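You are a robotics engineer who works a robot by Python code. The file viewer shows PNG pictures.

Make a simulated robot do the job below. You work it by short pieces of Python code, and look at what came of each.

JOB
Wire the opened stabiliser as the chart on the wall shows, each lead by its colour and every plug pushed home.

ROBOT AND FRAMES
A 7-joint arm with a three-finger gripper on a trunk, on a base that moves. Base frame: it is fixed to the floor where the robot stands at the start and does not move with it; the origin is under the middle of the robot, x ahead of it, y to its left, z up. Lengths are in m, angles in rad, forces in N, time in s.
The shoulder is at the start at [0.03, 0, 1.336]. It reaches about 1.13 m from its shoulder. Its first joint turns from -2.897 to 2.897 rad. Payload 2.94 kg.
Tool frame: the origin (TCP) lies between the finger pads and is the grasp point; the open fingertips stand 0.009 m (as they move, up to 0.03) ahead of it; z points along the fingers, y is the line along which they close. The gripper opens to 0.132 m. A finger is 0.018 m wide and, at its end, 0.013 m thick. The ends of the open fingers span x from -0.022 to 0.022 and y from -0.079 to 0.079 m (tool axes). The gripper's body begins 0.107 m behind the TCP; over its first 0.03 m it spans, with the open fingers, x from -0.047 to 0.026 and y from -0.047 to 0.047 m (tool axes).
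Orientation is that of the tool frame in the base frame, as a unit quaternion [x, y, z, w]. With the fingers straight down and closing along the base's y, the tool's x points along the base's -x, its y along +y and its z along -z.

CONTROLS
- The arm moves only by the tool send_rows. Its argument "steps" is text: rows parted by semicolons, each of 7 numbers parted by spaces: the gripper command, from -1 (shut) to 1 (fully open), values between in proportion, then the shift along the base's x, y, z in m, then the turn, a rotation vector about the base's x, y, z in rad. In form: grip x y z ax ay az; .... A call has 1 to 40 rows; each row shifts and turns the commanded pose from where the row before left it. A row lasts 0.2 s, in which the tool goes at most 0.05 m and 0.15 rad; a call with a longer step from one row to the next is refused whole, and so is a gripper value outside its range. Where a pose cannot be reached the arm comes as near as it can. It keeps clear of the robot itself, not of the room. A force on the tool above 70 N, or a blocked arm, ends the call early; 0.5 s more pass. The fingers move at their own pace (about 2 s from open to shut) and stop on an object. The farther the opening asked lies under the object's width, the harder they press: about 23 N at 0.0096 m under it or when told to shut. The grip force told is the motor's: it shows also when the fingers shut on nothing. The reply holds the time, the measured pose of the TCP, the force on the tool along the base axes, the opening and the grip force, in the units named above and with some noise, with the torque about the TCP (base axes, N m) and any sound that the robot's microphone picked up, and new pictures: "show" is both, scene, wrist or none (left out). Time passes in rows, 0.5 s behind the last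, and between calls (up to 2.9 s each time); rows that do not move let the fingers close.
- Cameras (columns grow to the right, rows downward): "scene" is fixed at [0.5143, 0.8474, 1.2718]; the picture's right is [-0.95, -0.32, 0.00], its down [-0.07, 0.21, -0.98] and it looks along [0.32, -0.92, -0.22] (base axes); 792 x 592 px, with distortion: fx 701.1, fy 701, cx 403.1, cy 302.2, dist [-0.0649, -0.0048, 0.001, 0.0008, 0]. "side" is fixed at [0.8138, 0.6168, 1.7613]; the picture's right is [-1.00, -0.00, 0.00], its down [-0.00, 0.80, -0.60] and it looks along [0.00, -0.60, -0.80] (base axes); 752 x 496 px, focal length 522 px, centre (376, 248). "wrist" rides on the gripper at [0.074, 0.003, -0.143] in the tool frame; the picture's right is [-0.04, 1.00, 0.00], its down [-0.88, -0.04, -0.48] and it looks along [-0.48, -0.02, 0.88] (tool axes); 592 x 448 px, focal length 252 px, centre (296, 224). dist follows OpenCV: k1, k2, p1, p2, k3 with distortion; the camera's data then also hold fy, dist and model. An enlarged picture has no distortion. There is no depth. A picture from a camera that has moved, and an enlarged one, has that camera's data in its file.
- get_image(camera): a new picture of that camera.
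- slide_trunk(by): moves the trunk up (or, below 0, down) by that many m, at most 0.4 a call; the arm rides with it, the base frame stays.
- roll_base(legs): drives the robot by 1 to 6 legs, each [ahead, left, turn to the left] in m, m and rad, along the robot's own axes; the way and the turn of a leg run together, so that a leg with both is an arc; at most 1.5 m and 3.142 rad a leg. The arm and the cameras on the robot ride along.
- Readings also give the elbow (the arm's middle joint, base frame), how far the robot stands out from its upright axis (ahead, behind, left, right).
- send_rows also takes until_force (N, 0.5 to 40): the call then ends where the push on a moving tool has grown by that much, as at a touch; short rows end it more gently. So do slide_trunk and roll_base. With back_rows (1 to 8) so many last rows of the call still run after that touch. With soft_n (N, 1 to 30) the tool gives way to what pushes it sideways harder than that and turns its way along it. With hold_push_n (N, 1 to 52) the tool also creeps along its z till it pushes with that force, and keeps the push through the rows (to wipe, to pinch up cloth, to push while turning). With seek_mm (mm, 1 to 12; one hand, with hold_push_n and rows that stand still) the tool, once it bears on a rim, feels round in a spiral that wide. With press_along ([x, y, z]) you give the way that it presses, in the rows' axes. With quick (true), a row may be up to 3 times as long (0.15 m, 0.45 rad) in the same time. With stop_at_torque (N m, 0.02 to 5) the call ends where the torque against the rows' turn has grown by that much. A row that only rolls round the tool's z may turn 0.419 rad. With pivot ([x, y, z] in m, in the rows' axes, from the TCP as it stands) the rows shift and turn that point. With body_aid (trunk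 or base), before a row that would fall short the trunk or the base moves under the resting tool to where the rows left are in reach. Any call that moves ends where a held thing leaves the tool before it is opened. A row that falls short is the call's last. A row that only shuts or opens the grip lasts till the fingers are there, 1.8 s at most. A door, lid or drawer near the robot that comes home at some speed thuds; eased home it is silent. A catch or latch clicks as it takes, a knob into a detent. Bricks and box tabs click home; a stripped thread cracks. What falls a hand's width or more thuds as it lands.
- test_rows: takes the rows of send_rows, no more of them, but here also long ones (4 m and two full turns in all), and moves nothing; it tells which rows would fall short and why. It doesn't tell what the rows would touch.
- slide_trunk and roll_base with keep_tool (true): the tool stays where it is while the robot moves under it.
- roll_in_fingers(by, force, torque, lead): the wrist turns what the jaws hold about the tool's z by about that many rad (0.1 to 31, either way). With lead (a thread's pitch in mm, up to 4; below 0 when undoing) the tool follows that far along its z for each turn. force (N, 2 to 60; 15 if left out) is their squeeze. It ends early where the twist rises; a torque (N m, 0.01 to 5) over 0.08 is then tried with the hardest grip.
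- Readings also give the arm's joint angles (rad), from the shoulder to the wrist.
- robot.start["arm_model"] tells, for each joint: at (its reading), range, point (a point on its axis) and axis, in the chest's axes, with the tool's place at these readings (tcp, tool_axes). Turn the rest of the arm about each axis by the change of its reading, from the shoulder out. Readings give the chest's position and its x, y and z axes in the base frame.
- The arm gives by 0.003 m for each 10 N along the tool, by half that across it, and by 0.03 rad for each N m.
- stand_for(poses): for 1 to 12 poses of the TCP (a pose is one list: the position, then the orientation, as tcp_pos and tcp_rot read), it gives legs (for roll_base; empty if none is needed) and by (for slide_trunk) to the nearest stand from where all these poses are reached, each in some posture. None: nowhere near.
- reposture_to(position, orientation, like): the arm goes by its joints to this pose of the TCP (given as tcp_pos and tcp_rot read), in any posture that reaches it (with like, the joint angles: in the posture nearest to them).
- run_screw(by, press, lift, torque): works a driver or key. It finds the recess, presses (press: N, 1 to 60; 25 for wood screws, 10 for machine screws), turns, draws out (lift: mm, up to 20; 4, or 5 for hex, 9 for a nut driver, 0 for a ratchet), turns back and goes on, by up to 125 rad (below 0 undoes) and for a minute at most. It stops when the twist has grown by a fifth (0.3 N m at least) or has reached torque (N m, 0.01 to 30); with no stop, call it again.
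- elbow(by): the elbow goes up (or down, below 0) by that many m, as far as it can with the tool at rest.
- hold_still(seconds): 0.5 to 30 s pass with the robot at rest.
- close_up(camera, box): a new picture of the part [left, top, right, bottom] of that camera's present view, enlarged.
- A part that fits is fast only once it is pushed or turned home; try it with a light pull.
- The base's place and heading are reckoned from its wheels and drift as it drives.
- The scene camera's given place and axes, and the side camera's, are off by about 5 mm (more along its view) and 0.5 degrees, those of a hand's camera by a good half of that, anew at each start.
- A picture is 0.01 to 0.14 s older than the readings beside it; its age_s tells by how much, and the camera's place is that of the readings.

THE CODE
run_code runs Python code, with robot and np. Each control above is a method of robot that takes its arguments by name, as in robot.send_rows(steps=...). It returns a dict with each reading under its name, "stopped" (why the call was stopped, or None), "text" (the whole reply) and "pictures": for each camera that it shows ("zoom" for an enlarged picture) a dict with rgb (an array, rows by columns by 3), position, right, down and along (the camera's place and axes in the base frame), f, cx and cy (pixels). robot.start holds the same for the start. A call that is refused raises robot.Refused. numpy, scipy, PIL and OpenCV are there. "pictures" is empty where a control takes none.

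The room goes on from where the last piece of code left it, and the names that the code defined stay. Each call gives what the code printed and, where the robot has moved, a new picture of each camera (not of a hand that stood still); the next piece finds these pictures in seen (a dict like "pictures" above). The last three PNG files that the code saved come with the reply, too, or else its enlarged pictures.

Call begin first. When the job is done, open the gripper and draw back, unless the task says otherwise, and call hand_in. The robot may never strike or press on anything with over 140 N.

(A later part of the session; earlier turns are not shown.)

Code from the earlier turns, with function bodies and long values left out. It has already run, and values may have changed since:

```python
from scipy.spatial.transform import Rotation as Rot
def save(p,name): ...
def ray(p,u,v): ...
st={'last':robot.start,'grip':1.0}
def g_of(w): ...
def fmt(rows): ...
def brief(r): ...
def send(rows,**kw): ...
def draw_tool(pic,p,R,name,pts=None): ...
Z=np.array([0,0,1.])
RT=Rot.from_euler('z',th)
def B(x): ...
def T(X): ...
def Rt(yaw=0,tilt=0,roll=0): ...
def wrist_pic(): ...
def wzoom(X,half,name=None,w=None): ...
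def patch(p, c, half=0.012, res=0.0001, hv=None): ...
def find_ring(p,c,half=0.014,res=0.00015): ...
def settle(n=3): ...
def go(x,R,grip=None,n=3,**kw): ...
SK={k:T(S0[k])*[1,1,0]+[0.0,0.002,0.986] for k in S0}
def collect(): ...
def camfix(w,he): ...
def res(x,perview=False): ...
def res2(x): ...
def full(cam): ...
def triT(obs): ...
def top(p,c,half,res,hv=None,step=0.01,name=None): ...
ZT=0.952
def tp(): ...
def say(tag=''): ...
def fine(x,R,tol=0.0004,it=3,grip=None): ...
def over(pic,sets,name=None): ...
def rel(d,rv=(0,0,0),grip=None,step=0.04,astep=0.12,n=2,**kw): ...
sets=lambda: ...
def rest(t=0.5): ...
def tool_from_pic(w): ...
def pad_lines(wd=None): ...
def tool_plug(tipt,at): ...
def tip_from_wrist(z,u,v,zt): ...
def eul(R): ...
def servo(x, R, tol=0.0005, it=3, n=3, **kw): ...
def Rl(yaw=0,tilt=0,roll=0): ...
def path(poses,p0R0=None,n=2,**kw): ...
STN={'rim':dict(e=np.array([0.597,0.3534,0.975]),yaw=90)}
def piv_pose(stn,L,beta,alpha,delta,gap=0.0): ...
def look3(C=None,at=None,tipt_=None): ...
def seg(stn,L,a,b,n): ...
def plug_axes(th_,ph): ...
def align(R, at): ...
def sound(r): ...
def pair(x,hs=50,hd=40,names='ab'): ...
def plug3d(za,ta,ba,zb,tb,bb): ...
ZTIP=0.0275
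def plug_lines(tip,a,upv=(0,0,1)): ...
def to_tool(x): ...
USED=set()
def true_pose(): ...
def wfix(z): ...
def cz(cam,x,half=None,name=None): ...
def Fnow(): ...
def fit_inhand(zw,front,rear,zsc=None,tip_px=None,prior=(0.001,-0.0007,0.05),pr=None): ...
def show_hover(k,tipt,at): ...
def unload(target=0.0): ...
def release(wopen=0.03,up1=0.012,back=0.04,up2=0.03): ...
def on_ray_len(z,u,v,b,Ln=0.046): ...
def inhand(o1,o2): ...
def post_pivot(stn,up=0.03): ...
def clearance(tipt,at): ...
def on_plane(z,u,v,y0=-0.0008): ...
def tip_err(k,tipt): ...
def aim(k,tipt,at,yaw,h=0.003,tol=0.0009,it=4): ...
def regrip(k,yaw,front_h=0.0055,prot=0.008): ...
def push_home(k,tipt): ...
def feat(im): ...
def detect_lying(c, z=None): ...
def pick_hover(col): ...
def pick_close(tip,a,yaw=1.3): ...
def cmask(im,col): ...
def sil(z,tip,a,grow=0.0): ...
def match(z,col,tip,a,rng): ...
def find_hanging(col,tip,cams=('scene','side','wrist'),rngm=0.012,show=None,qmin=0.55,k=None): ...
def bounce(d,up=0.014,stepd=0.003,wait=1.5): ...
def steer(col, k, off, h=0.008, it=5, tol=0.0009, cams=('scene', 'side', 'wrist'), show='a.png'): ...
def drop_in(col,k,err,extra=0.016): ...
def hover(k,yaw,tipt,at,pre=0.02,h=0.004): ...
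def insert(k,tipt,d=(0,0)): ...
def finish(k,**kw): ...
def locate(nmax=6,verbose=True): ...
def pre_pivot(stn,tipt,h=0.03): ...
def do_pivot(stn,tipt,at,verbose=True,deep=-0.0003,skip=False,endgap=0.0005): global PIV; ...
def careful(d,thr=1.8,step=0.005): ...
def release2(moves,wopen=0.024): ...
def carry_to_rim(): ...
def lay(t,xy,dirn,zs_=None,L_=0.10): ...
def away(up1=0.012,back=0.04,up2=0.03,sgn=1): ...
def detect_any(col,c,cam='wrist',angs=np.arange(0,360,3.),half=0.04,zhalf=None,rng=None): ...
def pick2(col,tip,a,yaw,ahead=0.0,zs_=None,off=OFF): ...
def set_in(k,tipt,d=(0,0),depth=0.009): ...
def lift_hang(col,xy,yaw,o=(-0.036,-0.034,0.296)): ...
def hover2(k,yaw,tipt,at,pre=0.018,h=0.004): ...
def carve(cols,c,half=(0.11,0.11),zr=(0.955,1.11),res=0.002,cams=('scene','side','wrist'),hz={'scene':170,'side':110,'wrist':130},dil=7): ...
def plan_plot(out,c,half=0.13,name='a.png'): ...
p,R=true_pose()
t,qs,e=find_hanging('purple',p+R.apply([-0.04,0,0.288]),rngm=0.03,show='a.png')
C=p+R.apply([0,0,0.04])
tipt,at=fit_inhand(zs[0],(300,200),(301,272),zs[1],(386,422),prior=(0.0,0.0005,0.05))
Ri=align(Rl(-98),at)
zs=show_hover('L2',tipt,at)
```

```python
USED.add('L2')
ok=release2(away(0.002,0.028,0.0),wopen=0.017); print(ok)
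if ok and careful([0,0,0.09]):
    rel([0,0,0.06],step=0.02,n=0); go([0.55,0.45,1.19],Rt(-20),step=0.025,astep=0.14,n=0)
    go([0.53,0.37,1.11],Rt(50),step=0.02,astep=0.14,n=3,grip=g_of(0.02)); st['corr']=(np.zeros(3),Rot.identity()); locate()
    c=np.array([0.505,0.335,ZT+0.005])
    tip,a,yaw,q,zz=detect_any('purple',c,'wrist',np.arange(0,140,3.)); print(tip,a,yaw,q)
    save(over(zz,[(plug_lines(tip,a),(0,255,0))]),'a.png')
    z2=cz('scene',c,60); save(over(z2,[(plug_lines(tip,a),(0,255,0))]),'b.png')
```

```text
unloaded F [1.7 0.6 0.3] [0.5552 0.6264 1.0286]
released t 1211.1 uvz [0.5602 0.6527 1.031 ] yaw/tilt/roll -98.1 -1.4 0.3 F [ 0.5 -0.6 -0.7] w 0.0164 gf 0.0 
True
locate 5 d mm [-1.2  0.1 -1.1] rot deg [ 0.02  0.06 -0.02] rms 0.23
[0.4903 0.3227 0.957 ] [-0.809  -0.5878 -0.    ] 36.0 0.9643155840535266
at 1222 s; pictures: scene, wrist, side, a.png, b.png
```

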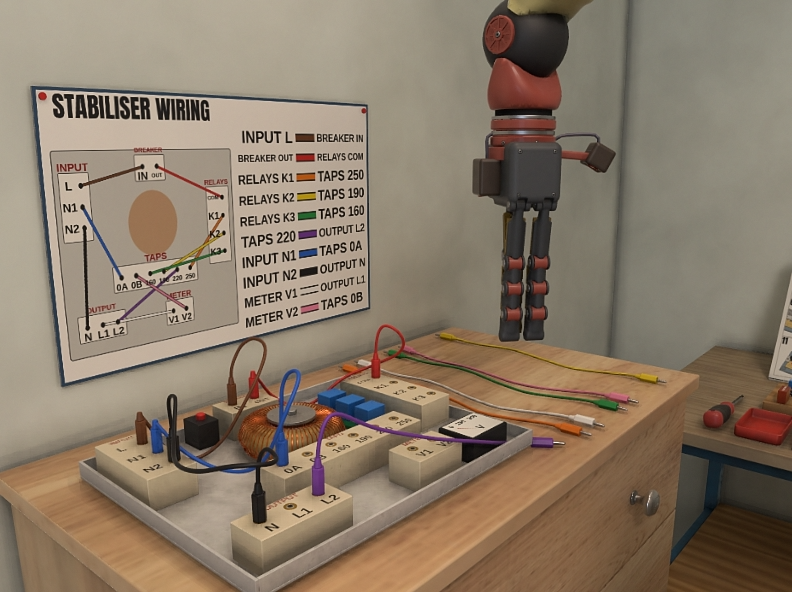

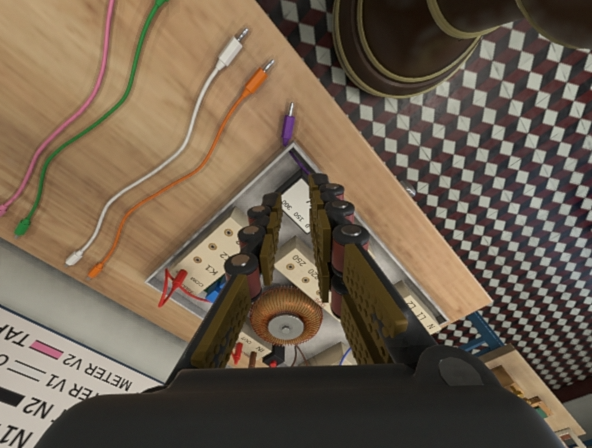

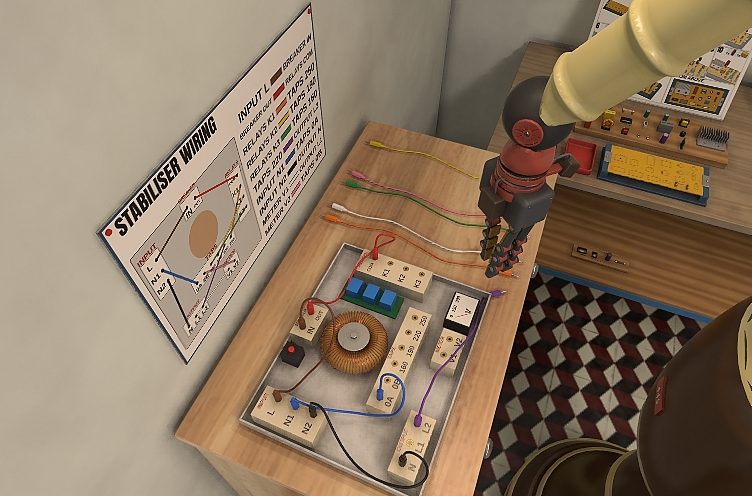

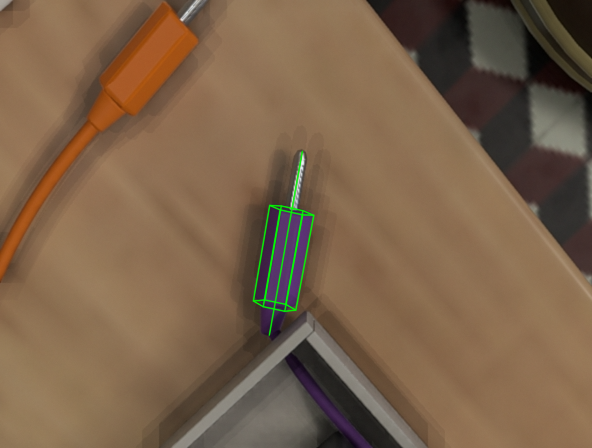

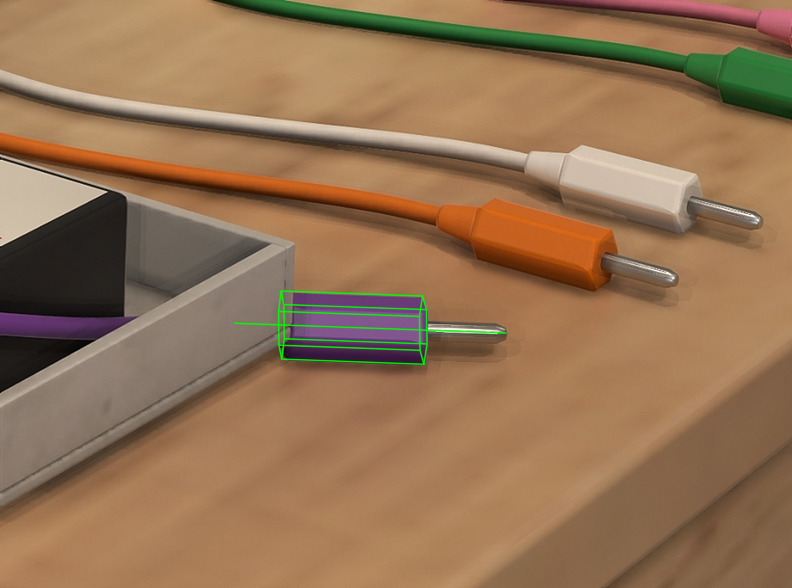

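```python
o,d=ray(zz,311,316); o=T(o); d=T(d); cor=o+d*(0.975-o[2])/d[2]; print(cor)
R1=Rl(yaw); print(R1.inv().apply(cor-(tip-a*0.0135)))
cz('wrist',np.array([0.522,0.355,0.965]),40,'a.png'); cz('side',np.array([0.522,0.355,0.965]),42,'b.png')
```

```text
[0.5133 0.3514 0.975 ]
[-0.022   0.0096 -0.018 ]
at 1222 s; pictures: a.png, b.png
```

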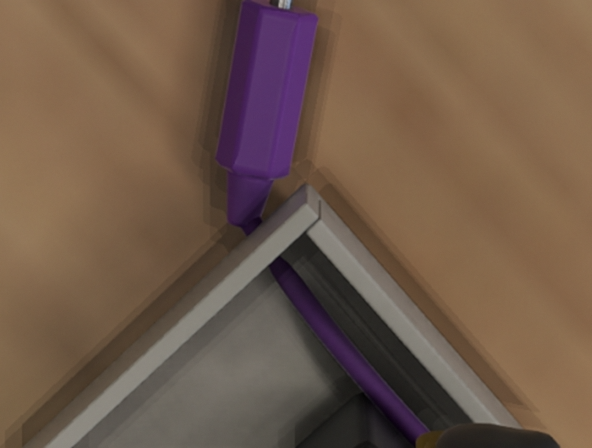

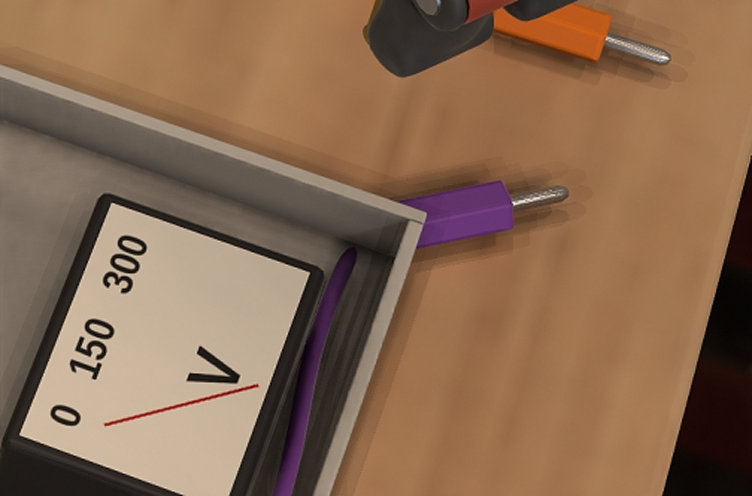

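```python
R1=Rl(yaw); offp=0.0105
def tg(h): return tip-R1.apply([offp,-0.0007,0])+Z*(ZT+ZTIP-tip[2]+h)
go(tg(0.032),RT*R1,step=0.012,n=3); locate(); servo(tg(0.030),R1,it=2)
tip,a,_,q,zz=detect_any('purple',tip-a*0.026,'wrist',yaw+np.arange(-6,7,3.),zhalf=50,rng=0.005); print(tip,_,q)
servo(tg(0.028),R1,it=2)
r=rel([0,0,-0.025],step=0.003,n=0,until_force=2.0); print(r['stopped']); settle(2); true_pose(); say()
print(to_tool(tip),to_tool(cor)); cz('scene',np.array([0.505,0.34,0.965]),50,'a.png'); cz('wrist',np.array([0.505,0.34,0.96]),60,'b.png')
```

```text
locate 2 d mm [-0.1  0.4  0.4] rot deg [ 0.   -0.03  0.01] rms 0.11
[0.4909 0.3245 0.957 ] 36.0 0.9562308335656537
None
 t 1231.0 uvz [0.4998 0.3315 0.9824] yaw/tilt/roll 36.0 -0.1 0.0 F [ 0.2 -0.3  0.4] w 0.0196 gf 0.0 
[ 0.011  -0.      0.0254] [-0.023   0.0084  0.0074]
at 1231 s; pictures: scene, wrist, side, a.png, b.png
```

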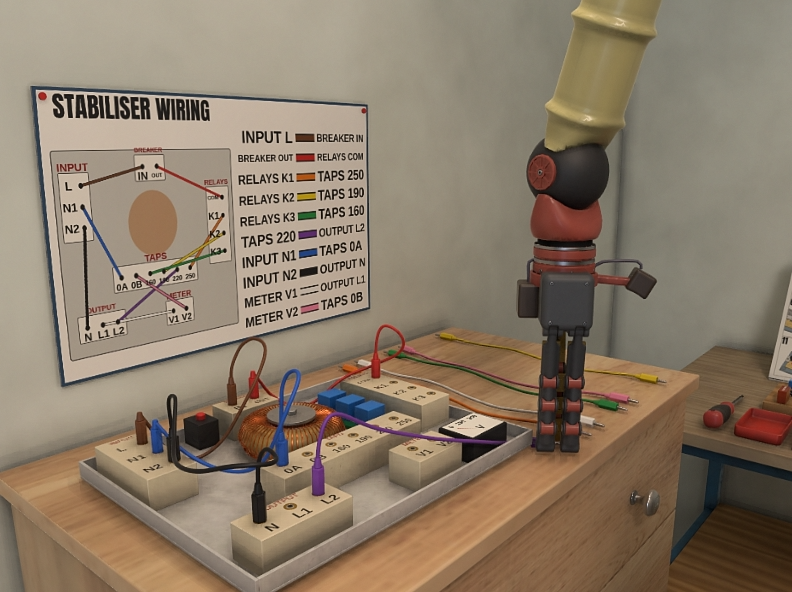

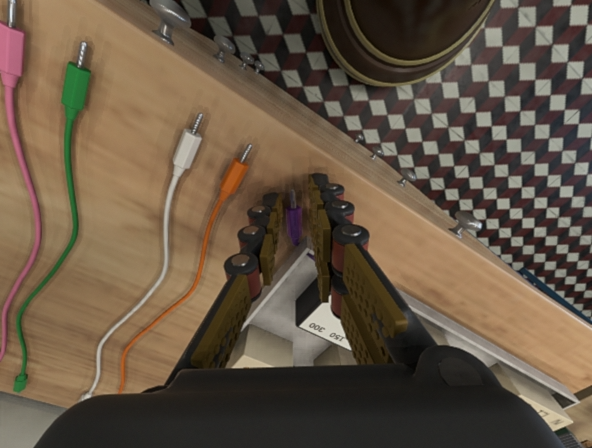

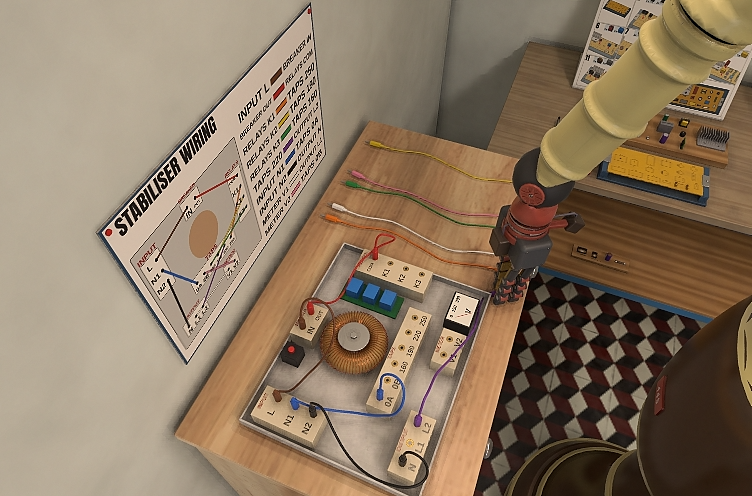

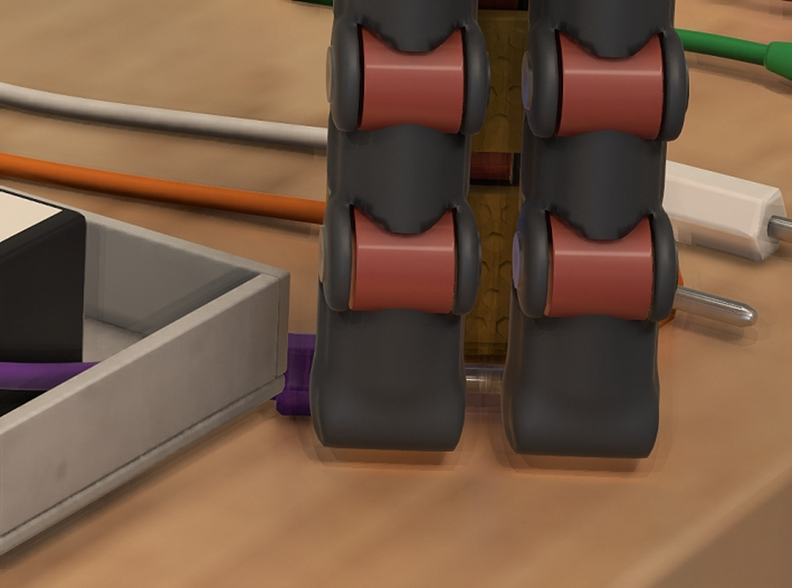

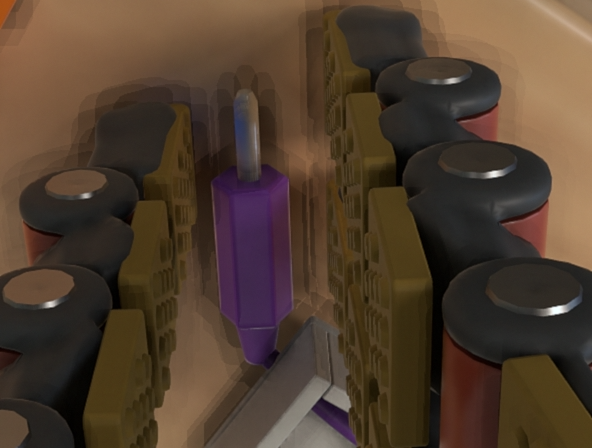

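```python
rel(-R1.apply([0.001,0,0]),n=1)
r=rel([0,0,-0.006],step=0.001,n=0,until_force=2.0); print(r['stopped']); settle(2)
send([[g_of(0.004),0,0,0,0,0,0]]*5); say()
r=rel([0,0,0.04],step=0.003,n=0,until_force=2.5); settle(2); say(); print(r['stopped']); true_pose()
cz('scene',np.array([0.51,0.35,0.98]),70,'a.png'); cz('wrist',np.array([0.51,0.345,0.99]),70,'b.png')
```

```text
stopped in row 6: the force on the tool changed by as much as was asked; the commanded pose now lies on the row's line, as far along as the tool got
 t 1235.5 uvz [0.5002 0.3316 0.9789] yaw/tilt/roll 35.8 -0.2 0.0 F [ 0.2 -0.7  0.7] w 0.0118 gf 13.6 
 t 1239.2 uvz [0.5012 0.3322 1.0204] yaw/tilt/roll 35.9 -0.2 0.0 F [0.3 0.1 0.2] w 0.0116 gf 12.9 
None
at 1239 s; pictures: scene, wrist, side, a.png, b.png
```

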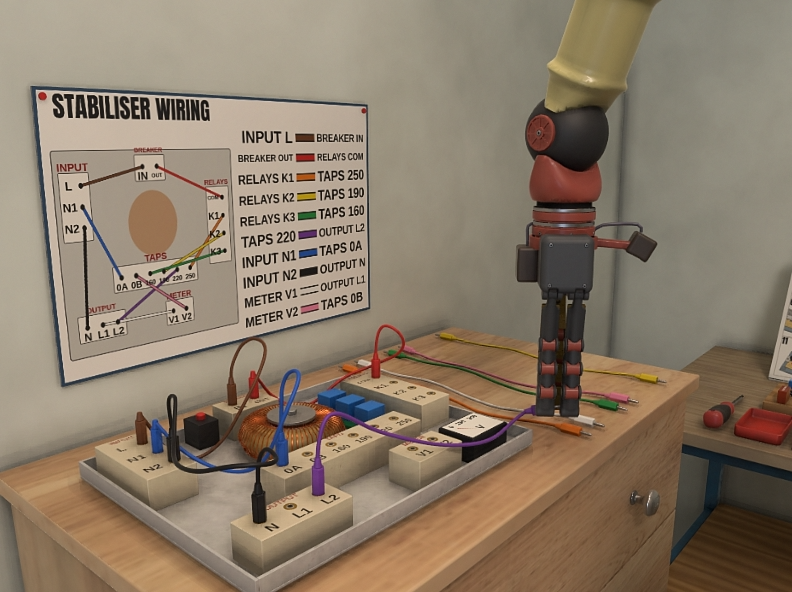

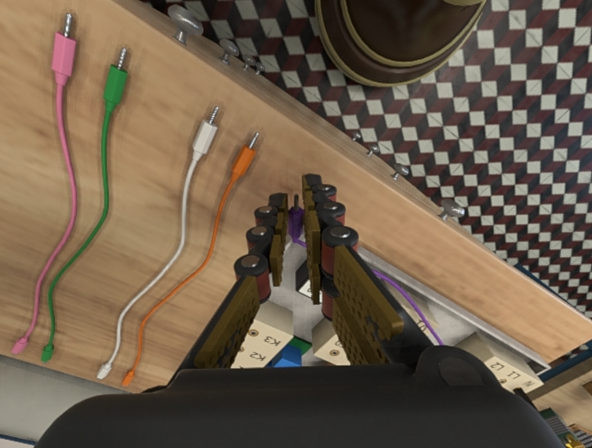

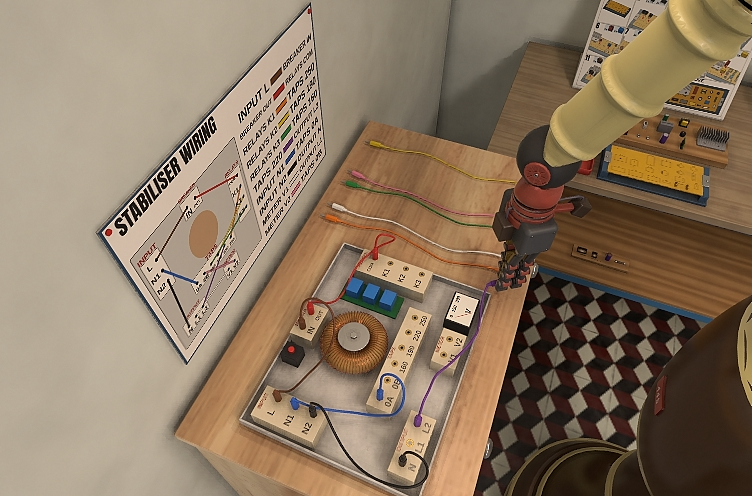

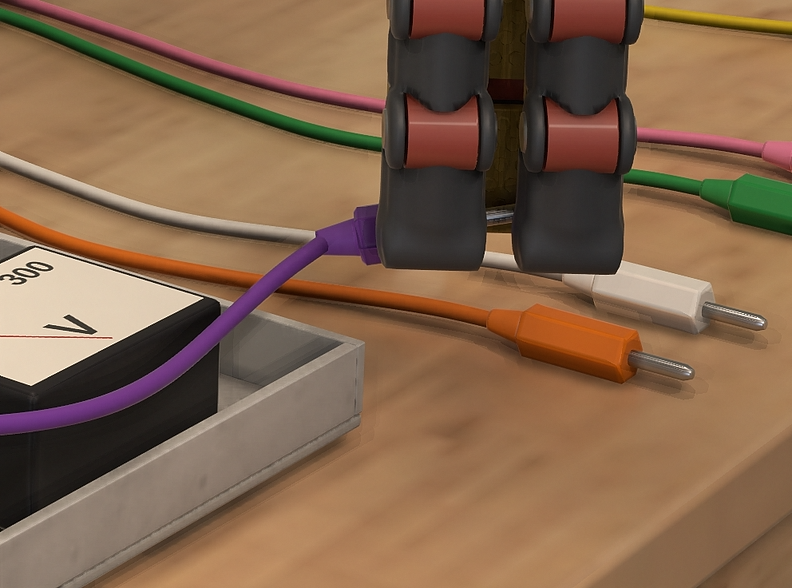

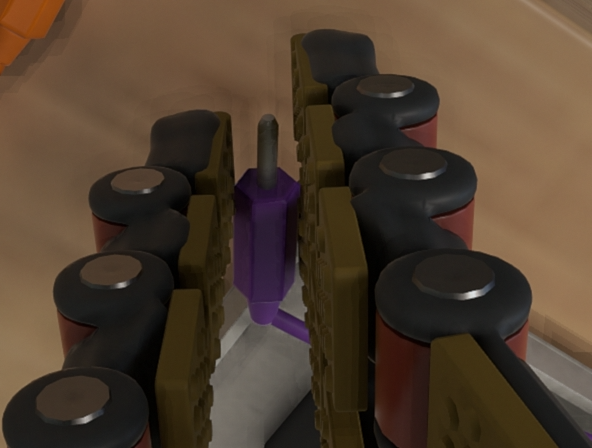

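```python
go([0.481,0.345,1.025],Rt(80),step=0.006,astep=0.07,n=0)
go([0.481,0.347,0.988],Rt(80),step=0.006,astep=0.07,n=2)
r=rel([0,0,-0.012],step=0.001,n=0,until_force=3.0); print(r['stopped']); settle(2); say()
send([[g_of(0.02),0,0,0,0,0,0]]*4); rel([0,0,0.003],n=2); true_pose()
c=st['true'][0]+Rl(80).apply([-0.015,0,0]); c[2]=ZT+0.005
tip,a,yaw,q,zz=detect_any('purple',c,'wrist',np.arange(50,115,3.),zhalf=60); print(tip,a,yaw,q,to_tool(tip))
save(over(zz,[(plug_lines(tip,a),(0,255,0))]),'a.png')
```

```text
stopped in row 10: the force on the tool changed by as much as was asked; the commanded pose now lies on the row's line, as far along as the tool got
 t 1247.0 uvz [0.4806 0.3468 0.9814] yaw/tilt/roll 79.9 0.1 -0.3 F [-0.1  0.4 -0. ] w 0.0116 gf 13.1 
[0.4787 0.334  0.957 ] [-0.1736 -0.9848 -0.    ] 80.0 0.760132340777502 [ 0.0133 -0.0008  0.0286]
at 1249 s; pictures: scene, wrist, side, a.png
```

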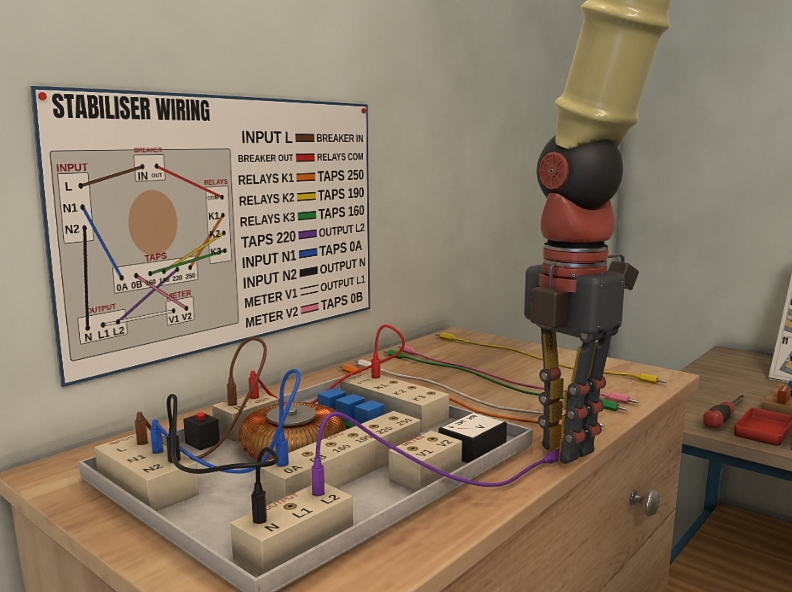

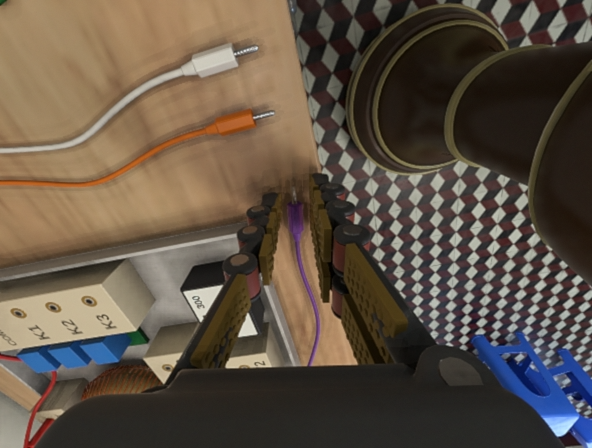

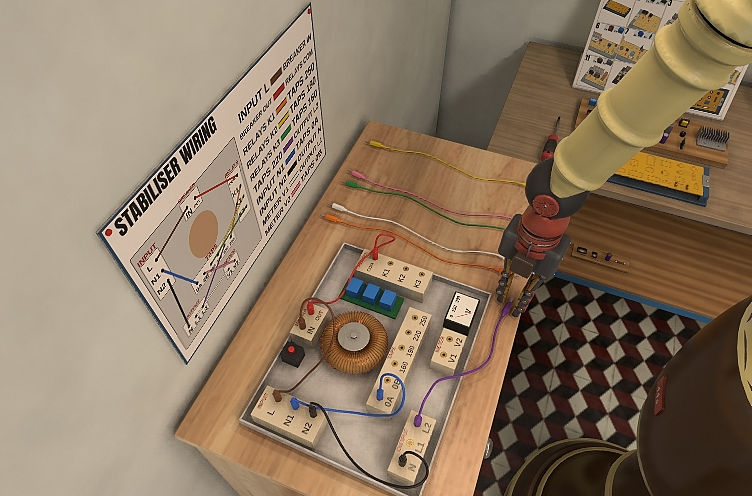

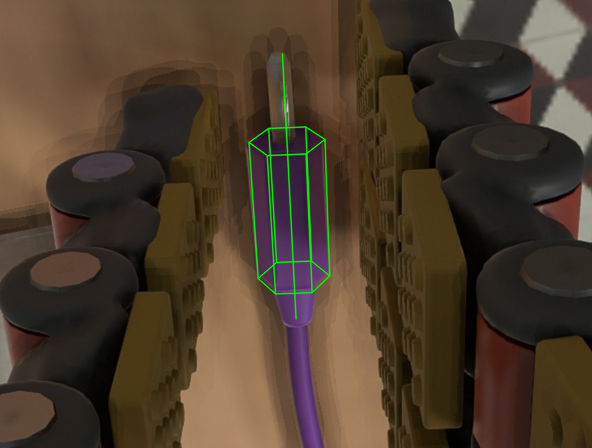

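```python
tipt,at=pick2('purple',tip,a,80,off=0.0285)
p,R=true_pose(); z=cz('wrist',p+R.apply([0,0,0.023]),50); save(over(z,[(tool_plug(tipt,at),(0,255,0))]),'a.png')
go([0.50,0.38,1.08],Rt(85),step=0.012,n=0)
go([0.597,0.40,1.08],Rt(90),step=0.012,n=0)
stn=STN['rim']; pre_pivot(stn,tipt); say()
```

```text
before closing: tip in tool [ 0.0282 -0.0008  0.0231] yaw 80.0 q 0.67 F [-0.9  0.6  1.6]
picked t 1258.4 uvz [0.4835 0.3596 1.0034] yaw/tilt/roll 80.1 -0.3 0.3 F [0.1 0.3 0. ] w 0.0114 gf 12.7 
locate 3 d mm [-0.3  0.6 -1.3] rot deg [ 0.01 -0.04  0.06] rms 0.23
 t 1266.1 uvz [0.597  0.3616 1.0382] yaw/tilt/roll 89.8 49.0 -0.4 F [-0.1  0.2  0.1] w 0.0114 gf 12.9
at 1266 s; pictures: scene, wrist, side, a.png
```

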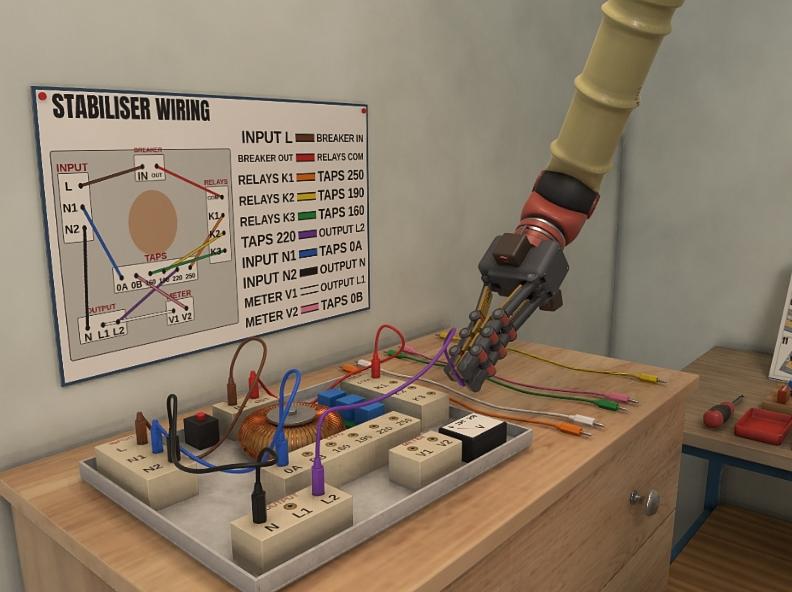

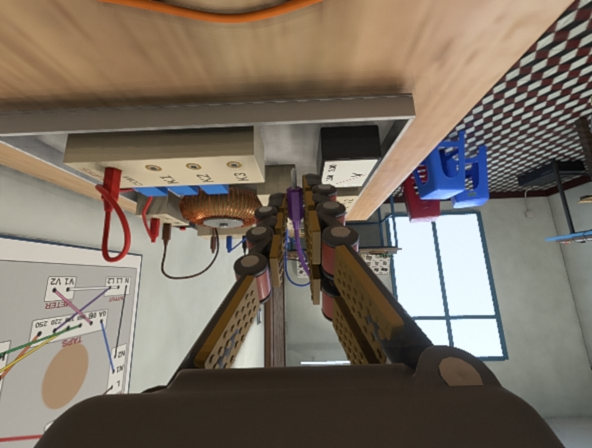

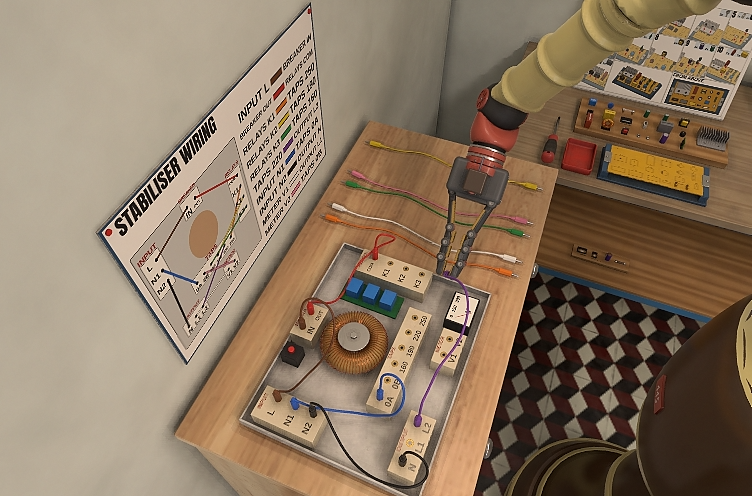

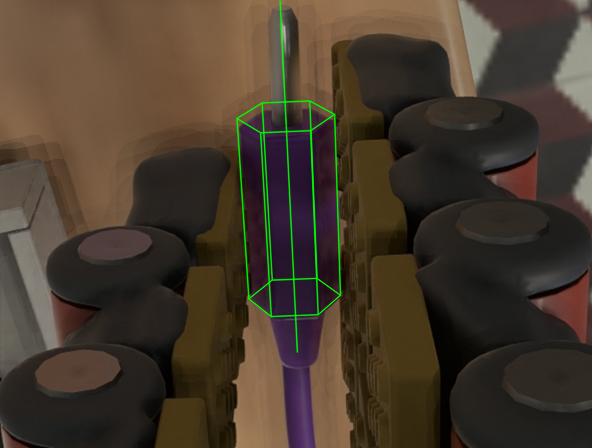

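```python
tipt=np.array([0.0274,-0.0007,0.0231])
ok=do_pivot(stn,tipt,at)
if ok: zs=post_pivot(stn)
```

```text
start err [-0.6  0.9 -1.6] F [-0.4 -0.3 -0.4] | 20: err [0.5 1.2 1.6] F [-0.1  4.8  2. ] w 0.0109 | 42: err [-0.5  2.3  1.7] F [-0.1  3.6  0. ] w 0.0100 | 66: err [1.2 0.9 1.1] F [-0.8  2.  -0.3] w 0.0100 | 90: err [-0.6 -0.8 -1.5] F [0.1 1.5 0.3] w 0.0100
 t 1281.7 uvz [0.5973 0.3585 1.0452] yaw/tilt/roll 89.8 -0.0 0.6 F [-0.2 -0.2  0.1] w 0.01 gf 22.9 
locate 6 d mm [-0.8  0.3  0. ] rot deg [0.03 0.03 0.  ] rms 0.12
at 1282 s; pictures: scene, wrist, side, a.png, b.png
```

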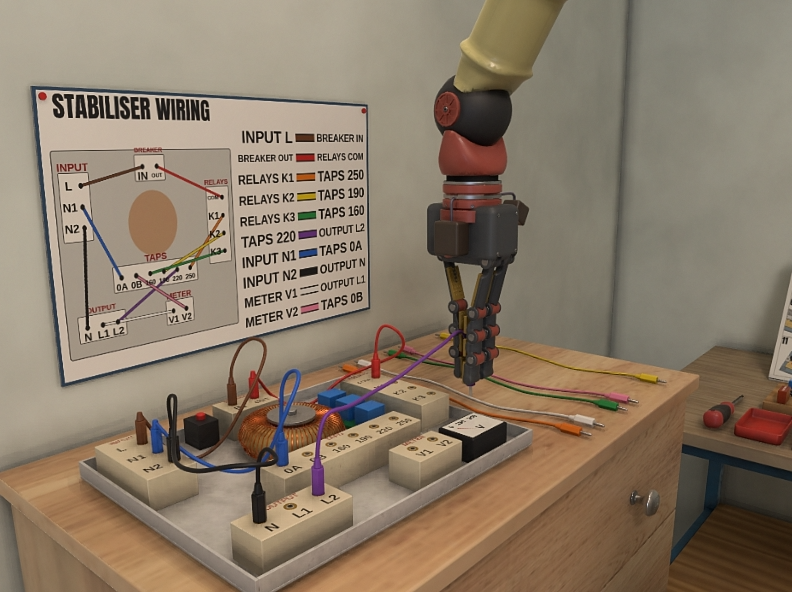

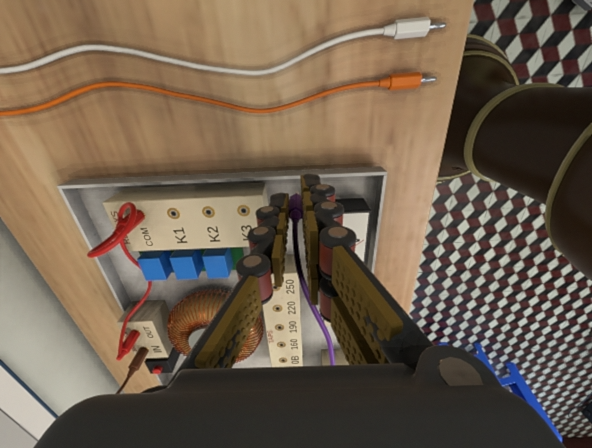

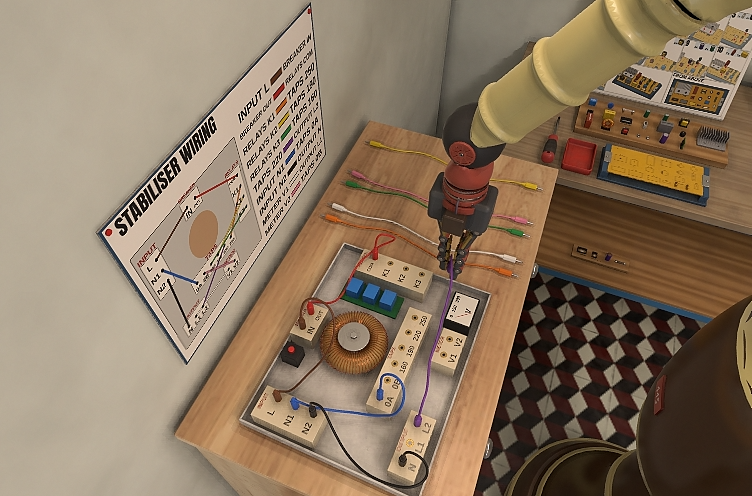

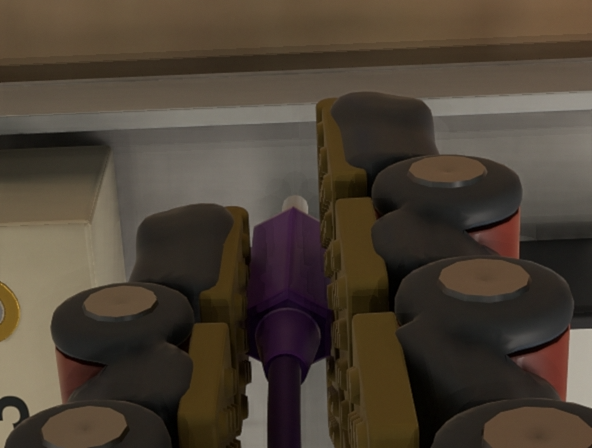

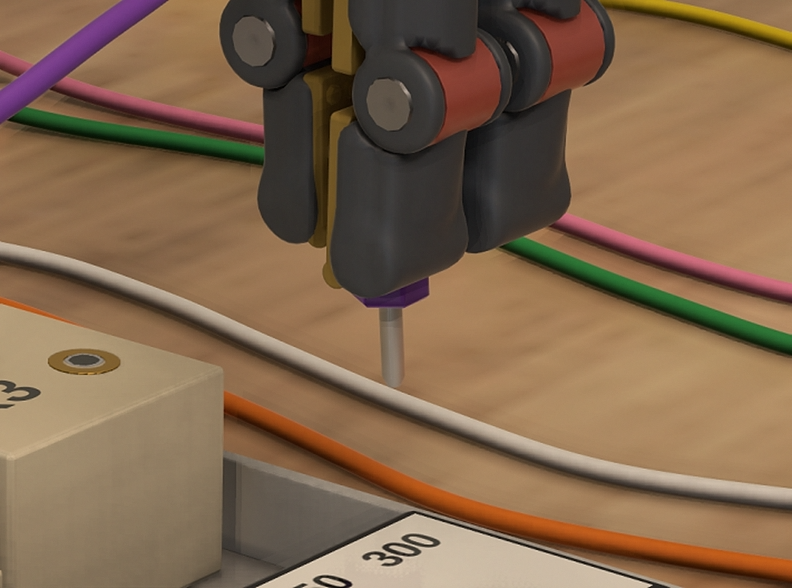

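```python
tipt,at=fit_inhand(zs[0],(293,208),(289,290),zs[1],(393,388),prior=(0.0,-0.0007,0.047)); clearance(tipt,at)
Ri=align(Rl(105),at)
go(np.array([0.605,0.42,1.03])-Ri.apply(tipt),RT*Ri,step=0.008,astep=0.06,n=0)
hover2('220',112,tipt,at); zs=show_hover('220',tipt,at); say()
```

```text
tip [0.0004 0.0009 0.0477] angles [ 1.4236 -1.2542] res [-0.1 -0.1  0.1  0.  -0.3 -0.1]
lead above front face 4.6 mm, beside axis 22.1
trail above front face 5.7 mm, beside axis -21.9
thumb- above front face 5.4 mm, beside axis -8.9
locate 4 d mm [-0.7 -1.   0.9] rot deg [-0.02  0.03  0.01] rms 0.22
tip err mm [ 0.1 -0.3  3.7] F [-0.   0.1 -0.1] iters 1
 t 1288.2 uvz [0.6228 0.4893 1.0453] yaw/tilt/roll 111.7 1.2 -1.6 F [-0.   0.1 -0.1] w 0.01 gf 22.9
at 1288 s; pictures: scene, wrist, side, a.png
```

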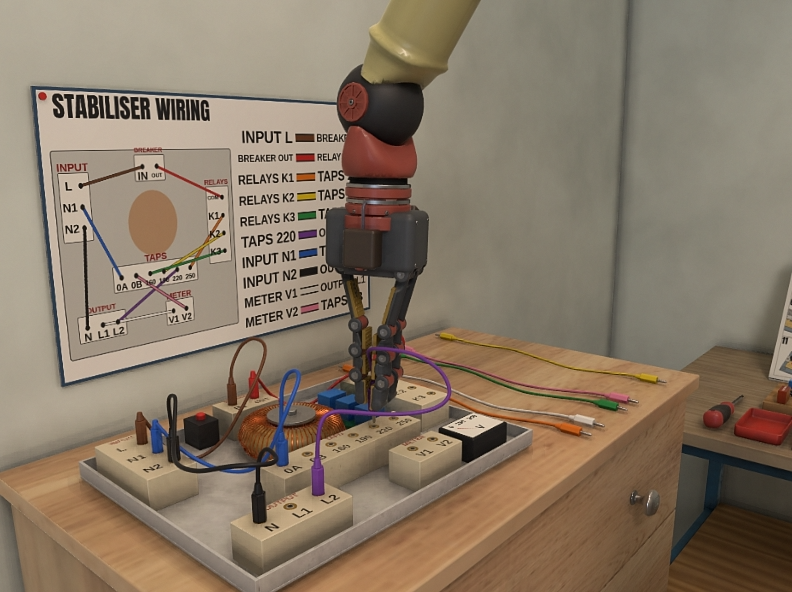

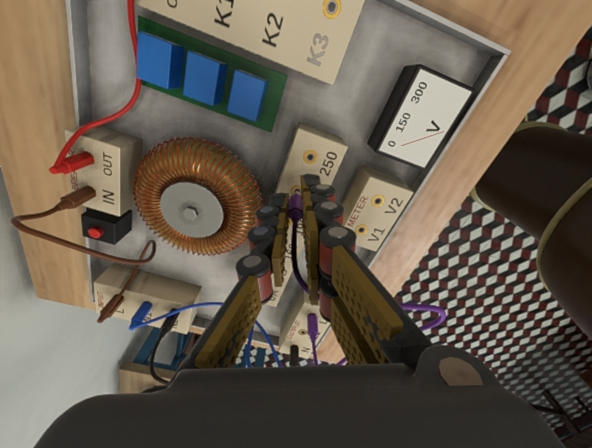

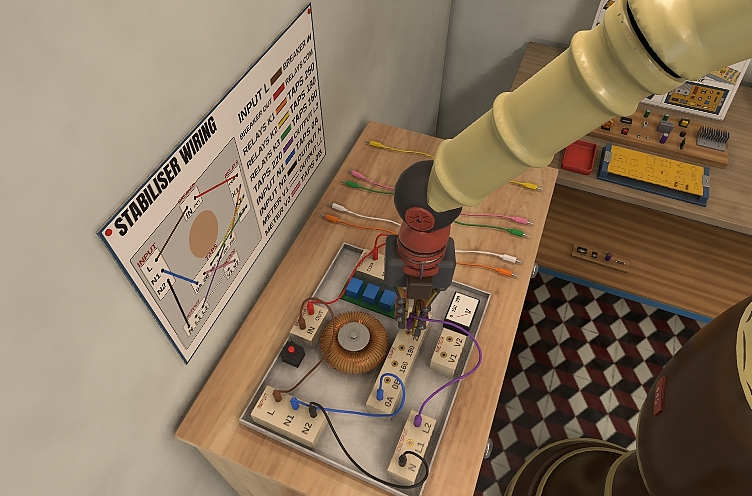

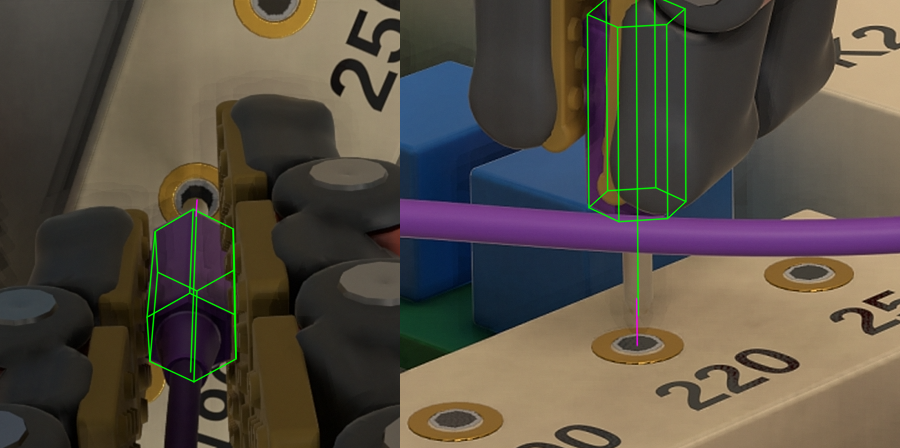

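```python
out,pics=carve(['purple'],(0.56,0.54),cams=('scene','side'),zr=(0.97,1.13),dil=3); plan_plot(out,(0.58,0.54))
save(pics[0],'b.png'); save(pics[1],'c.png')
```

```text
at 1288 s; pictures: a.png, b.png, c.png
```

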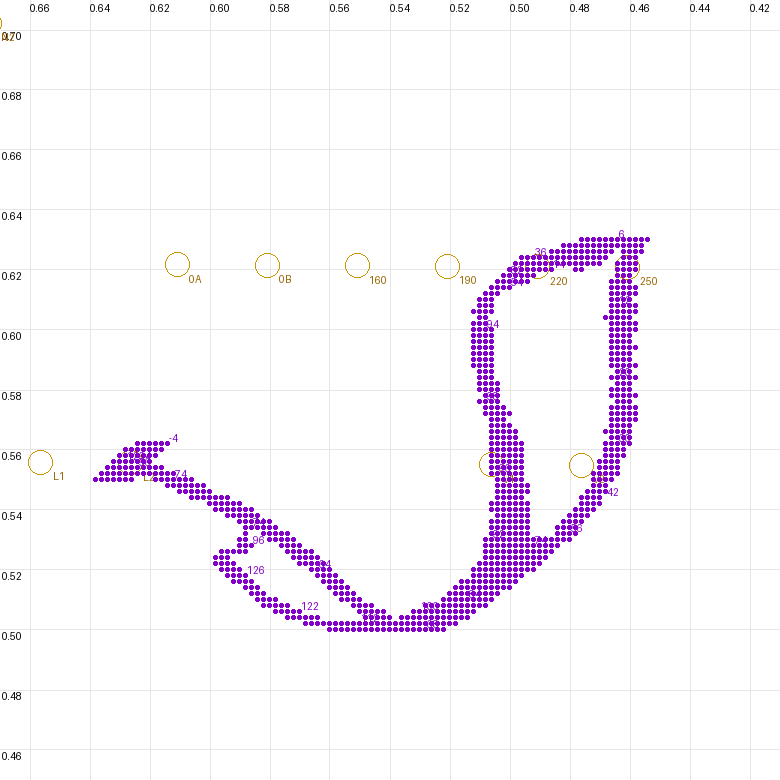

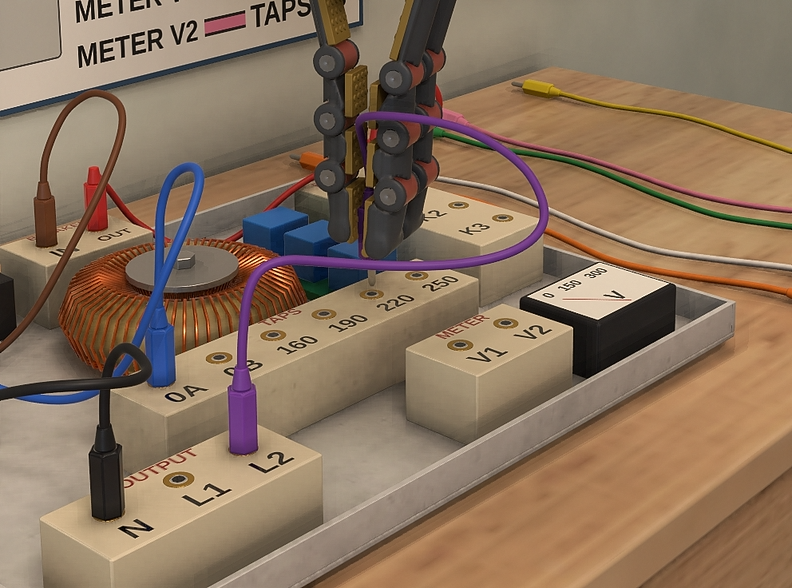

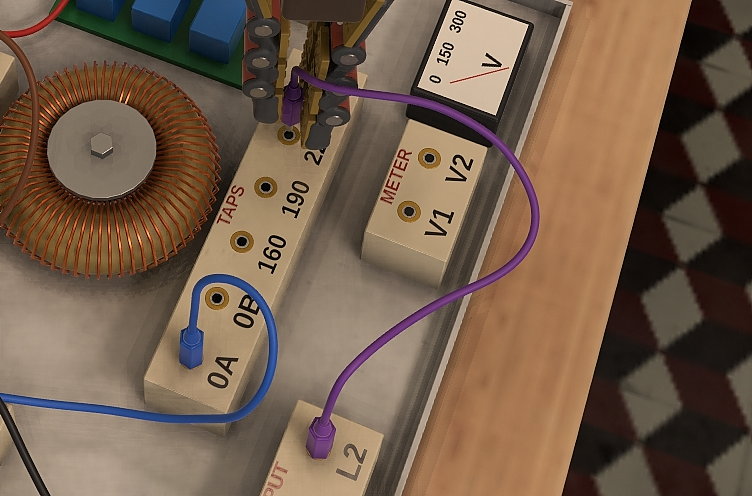

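```python
Ri=align(Rl(112),at)
go(SK['220']+[0,0,0.02]-Ri.apply(tipt),RT*Ri,step=0.008,n=0)
Ri=align(Rl(45),at)
go(SK['220']+[0,0,0.02]-Ri.apply(tipt),RT*Ri,step=0.008,astep=0.08,n=3); say()
out,pics=carve(['purple'],(0.56,0.54),cams=('scene','side'),zr=(0.97,1.16),dil=3); plan_plot(out,(0.58,0.54))
save(pics[0],'b.png'); save(pics[1],'c.png')
```

```text
t 1293.2 uvz [0.6196 0.4895 1.0612] yaw/tilt/roll 45.2 1.2 -1.5 F [ 0.   0.1 -0.2] w 0.01 gf 23.0
at 1293 s; pictures: scene, wrist, side, a.png, b.png, c.png
```

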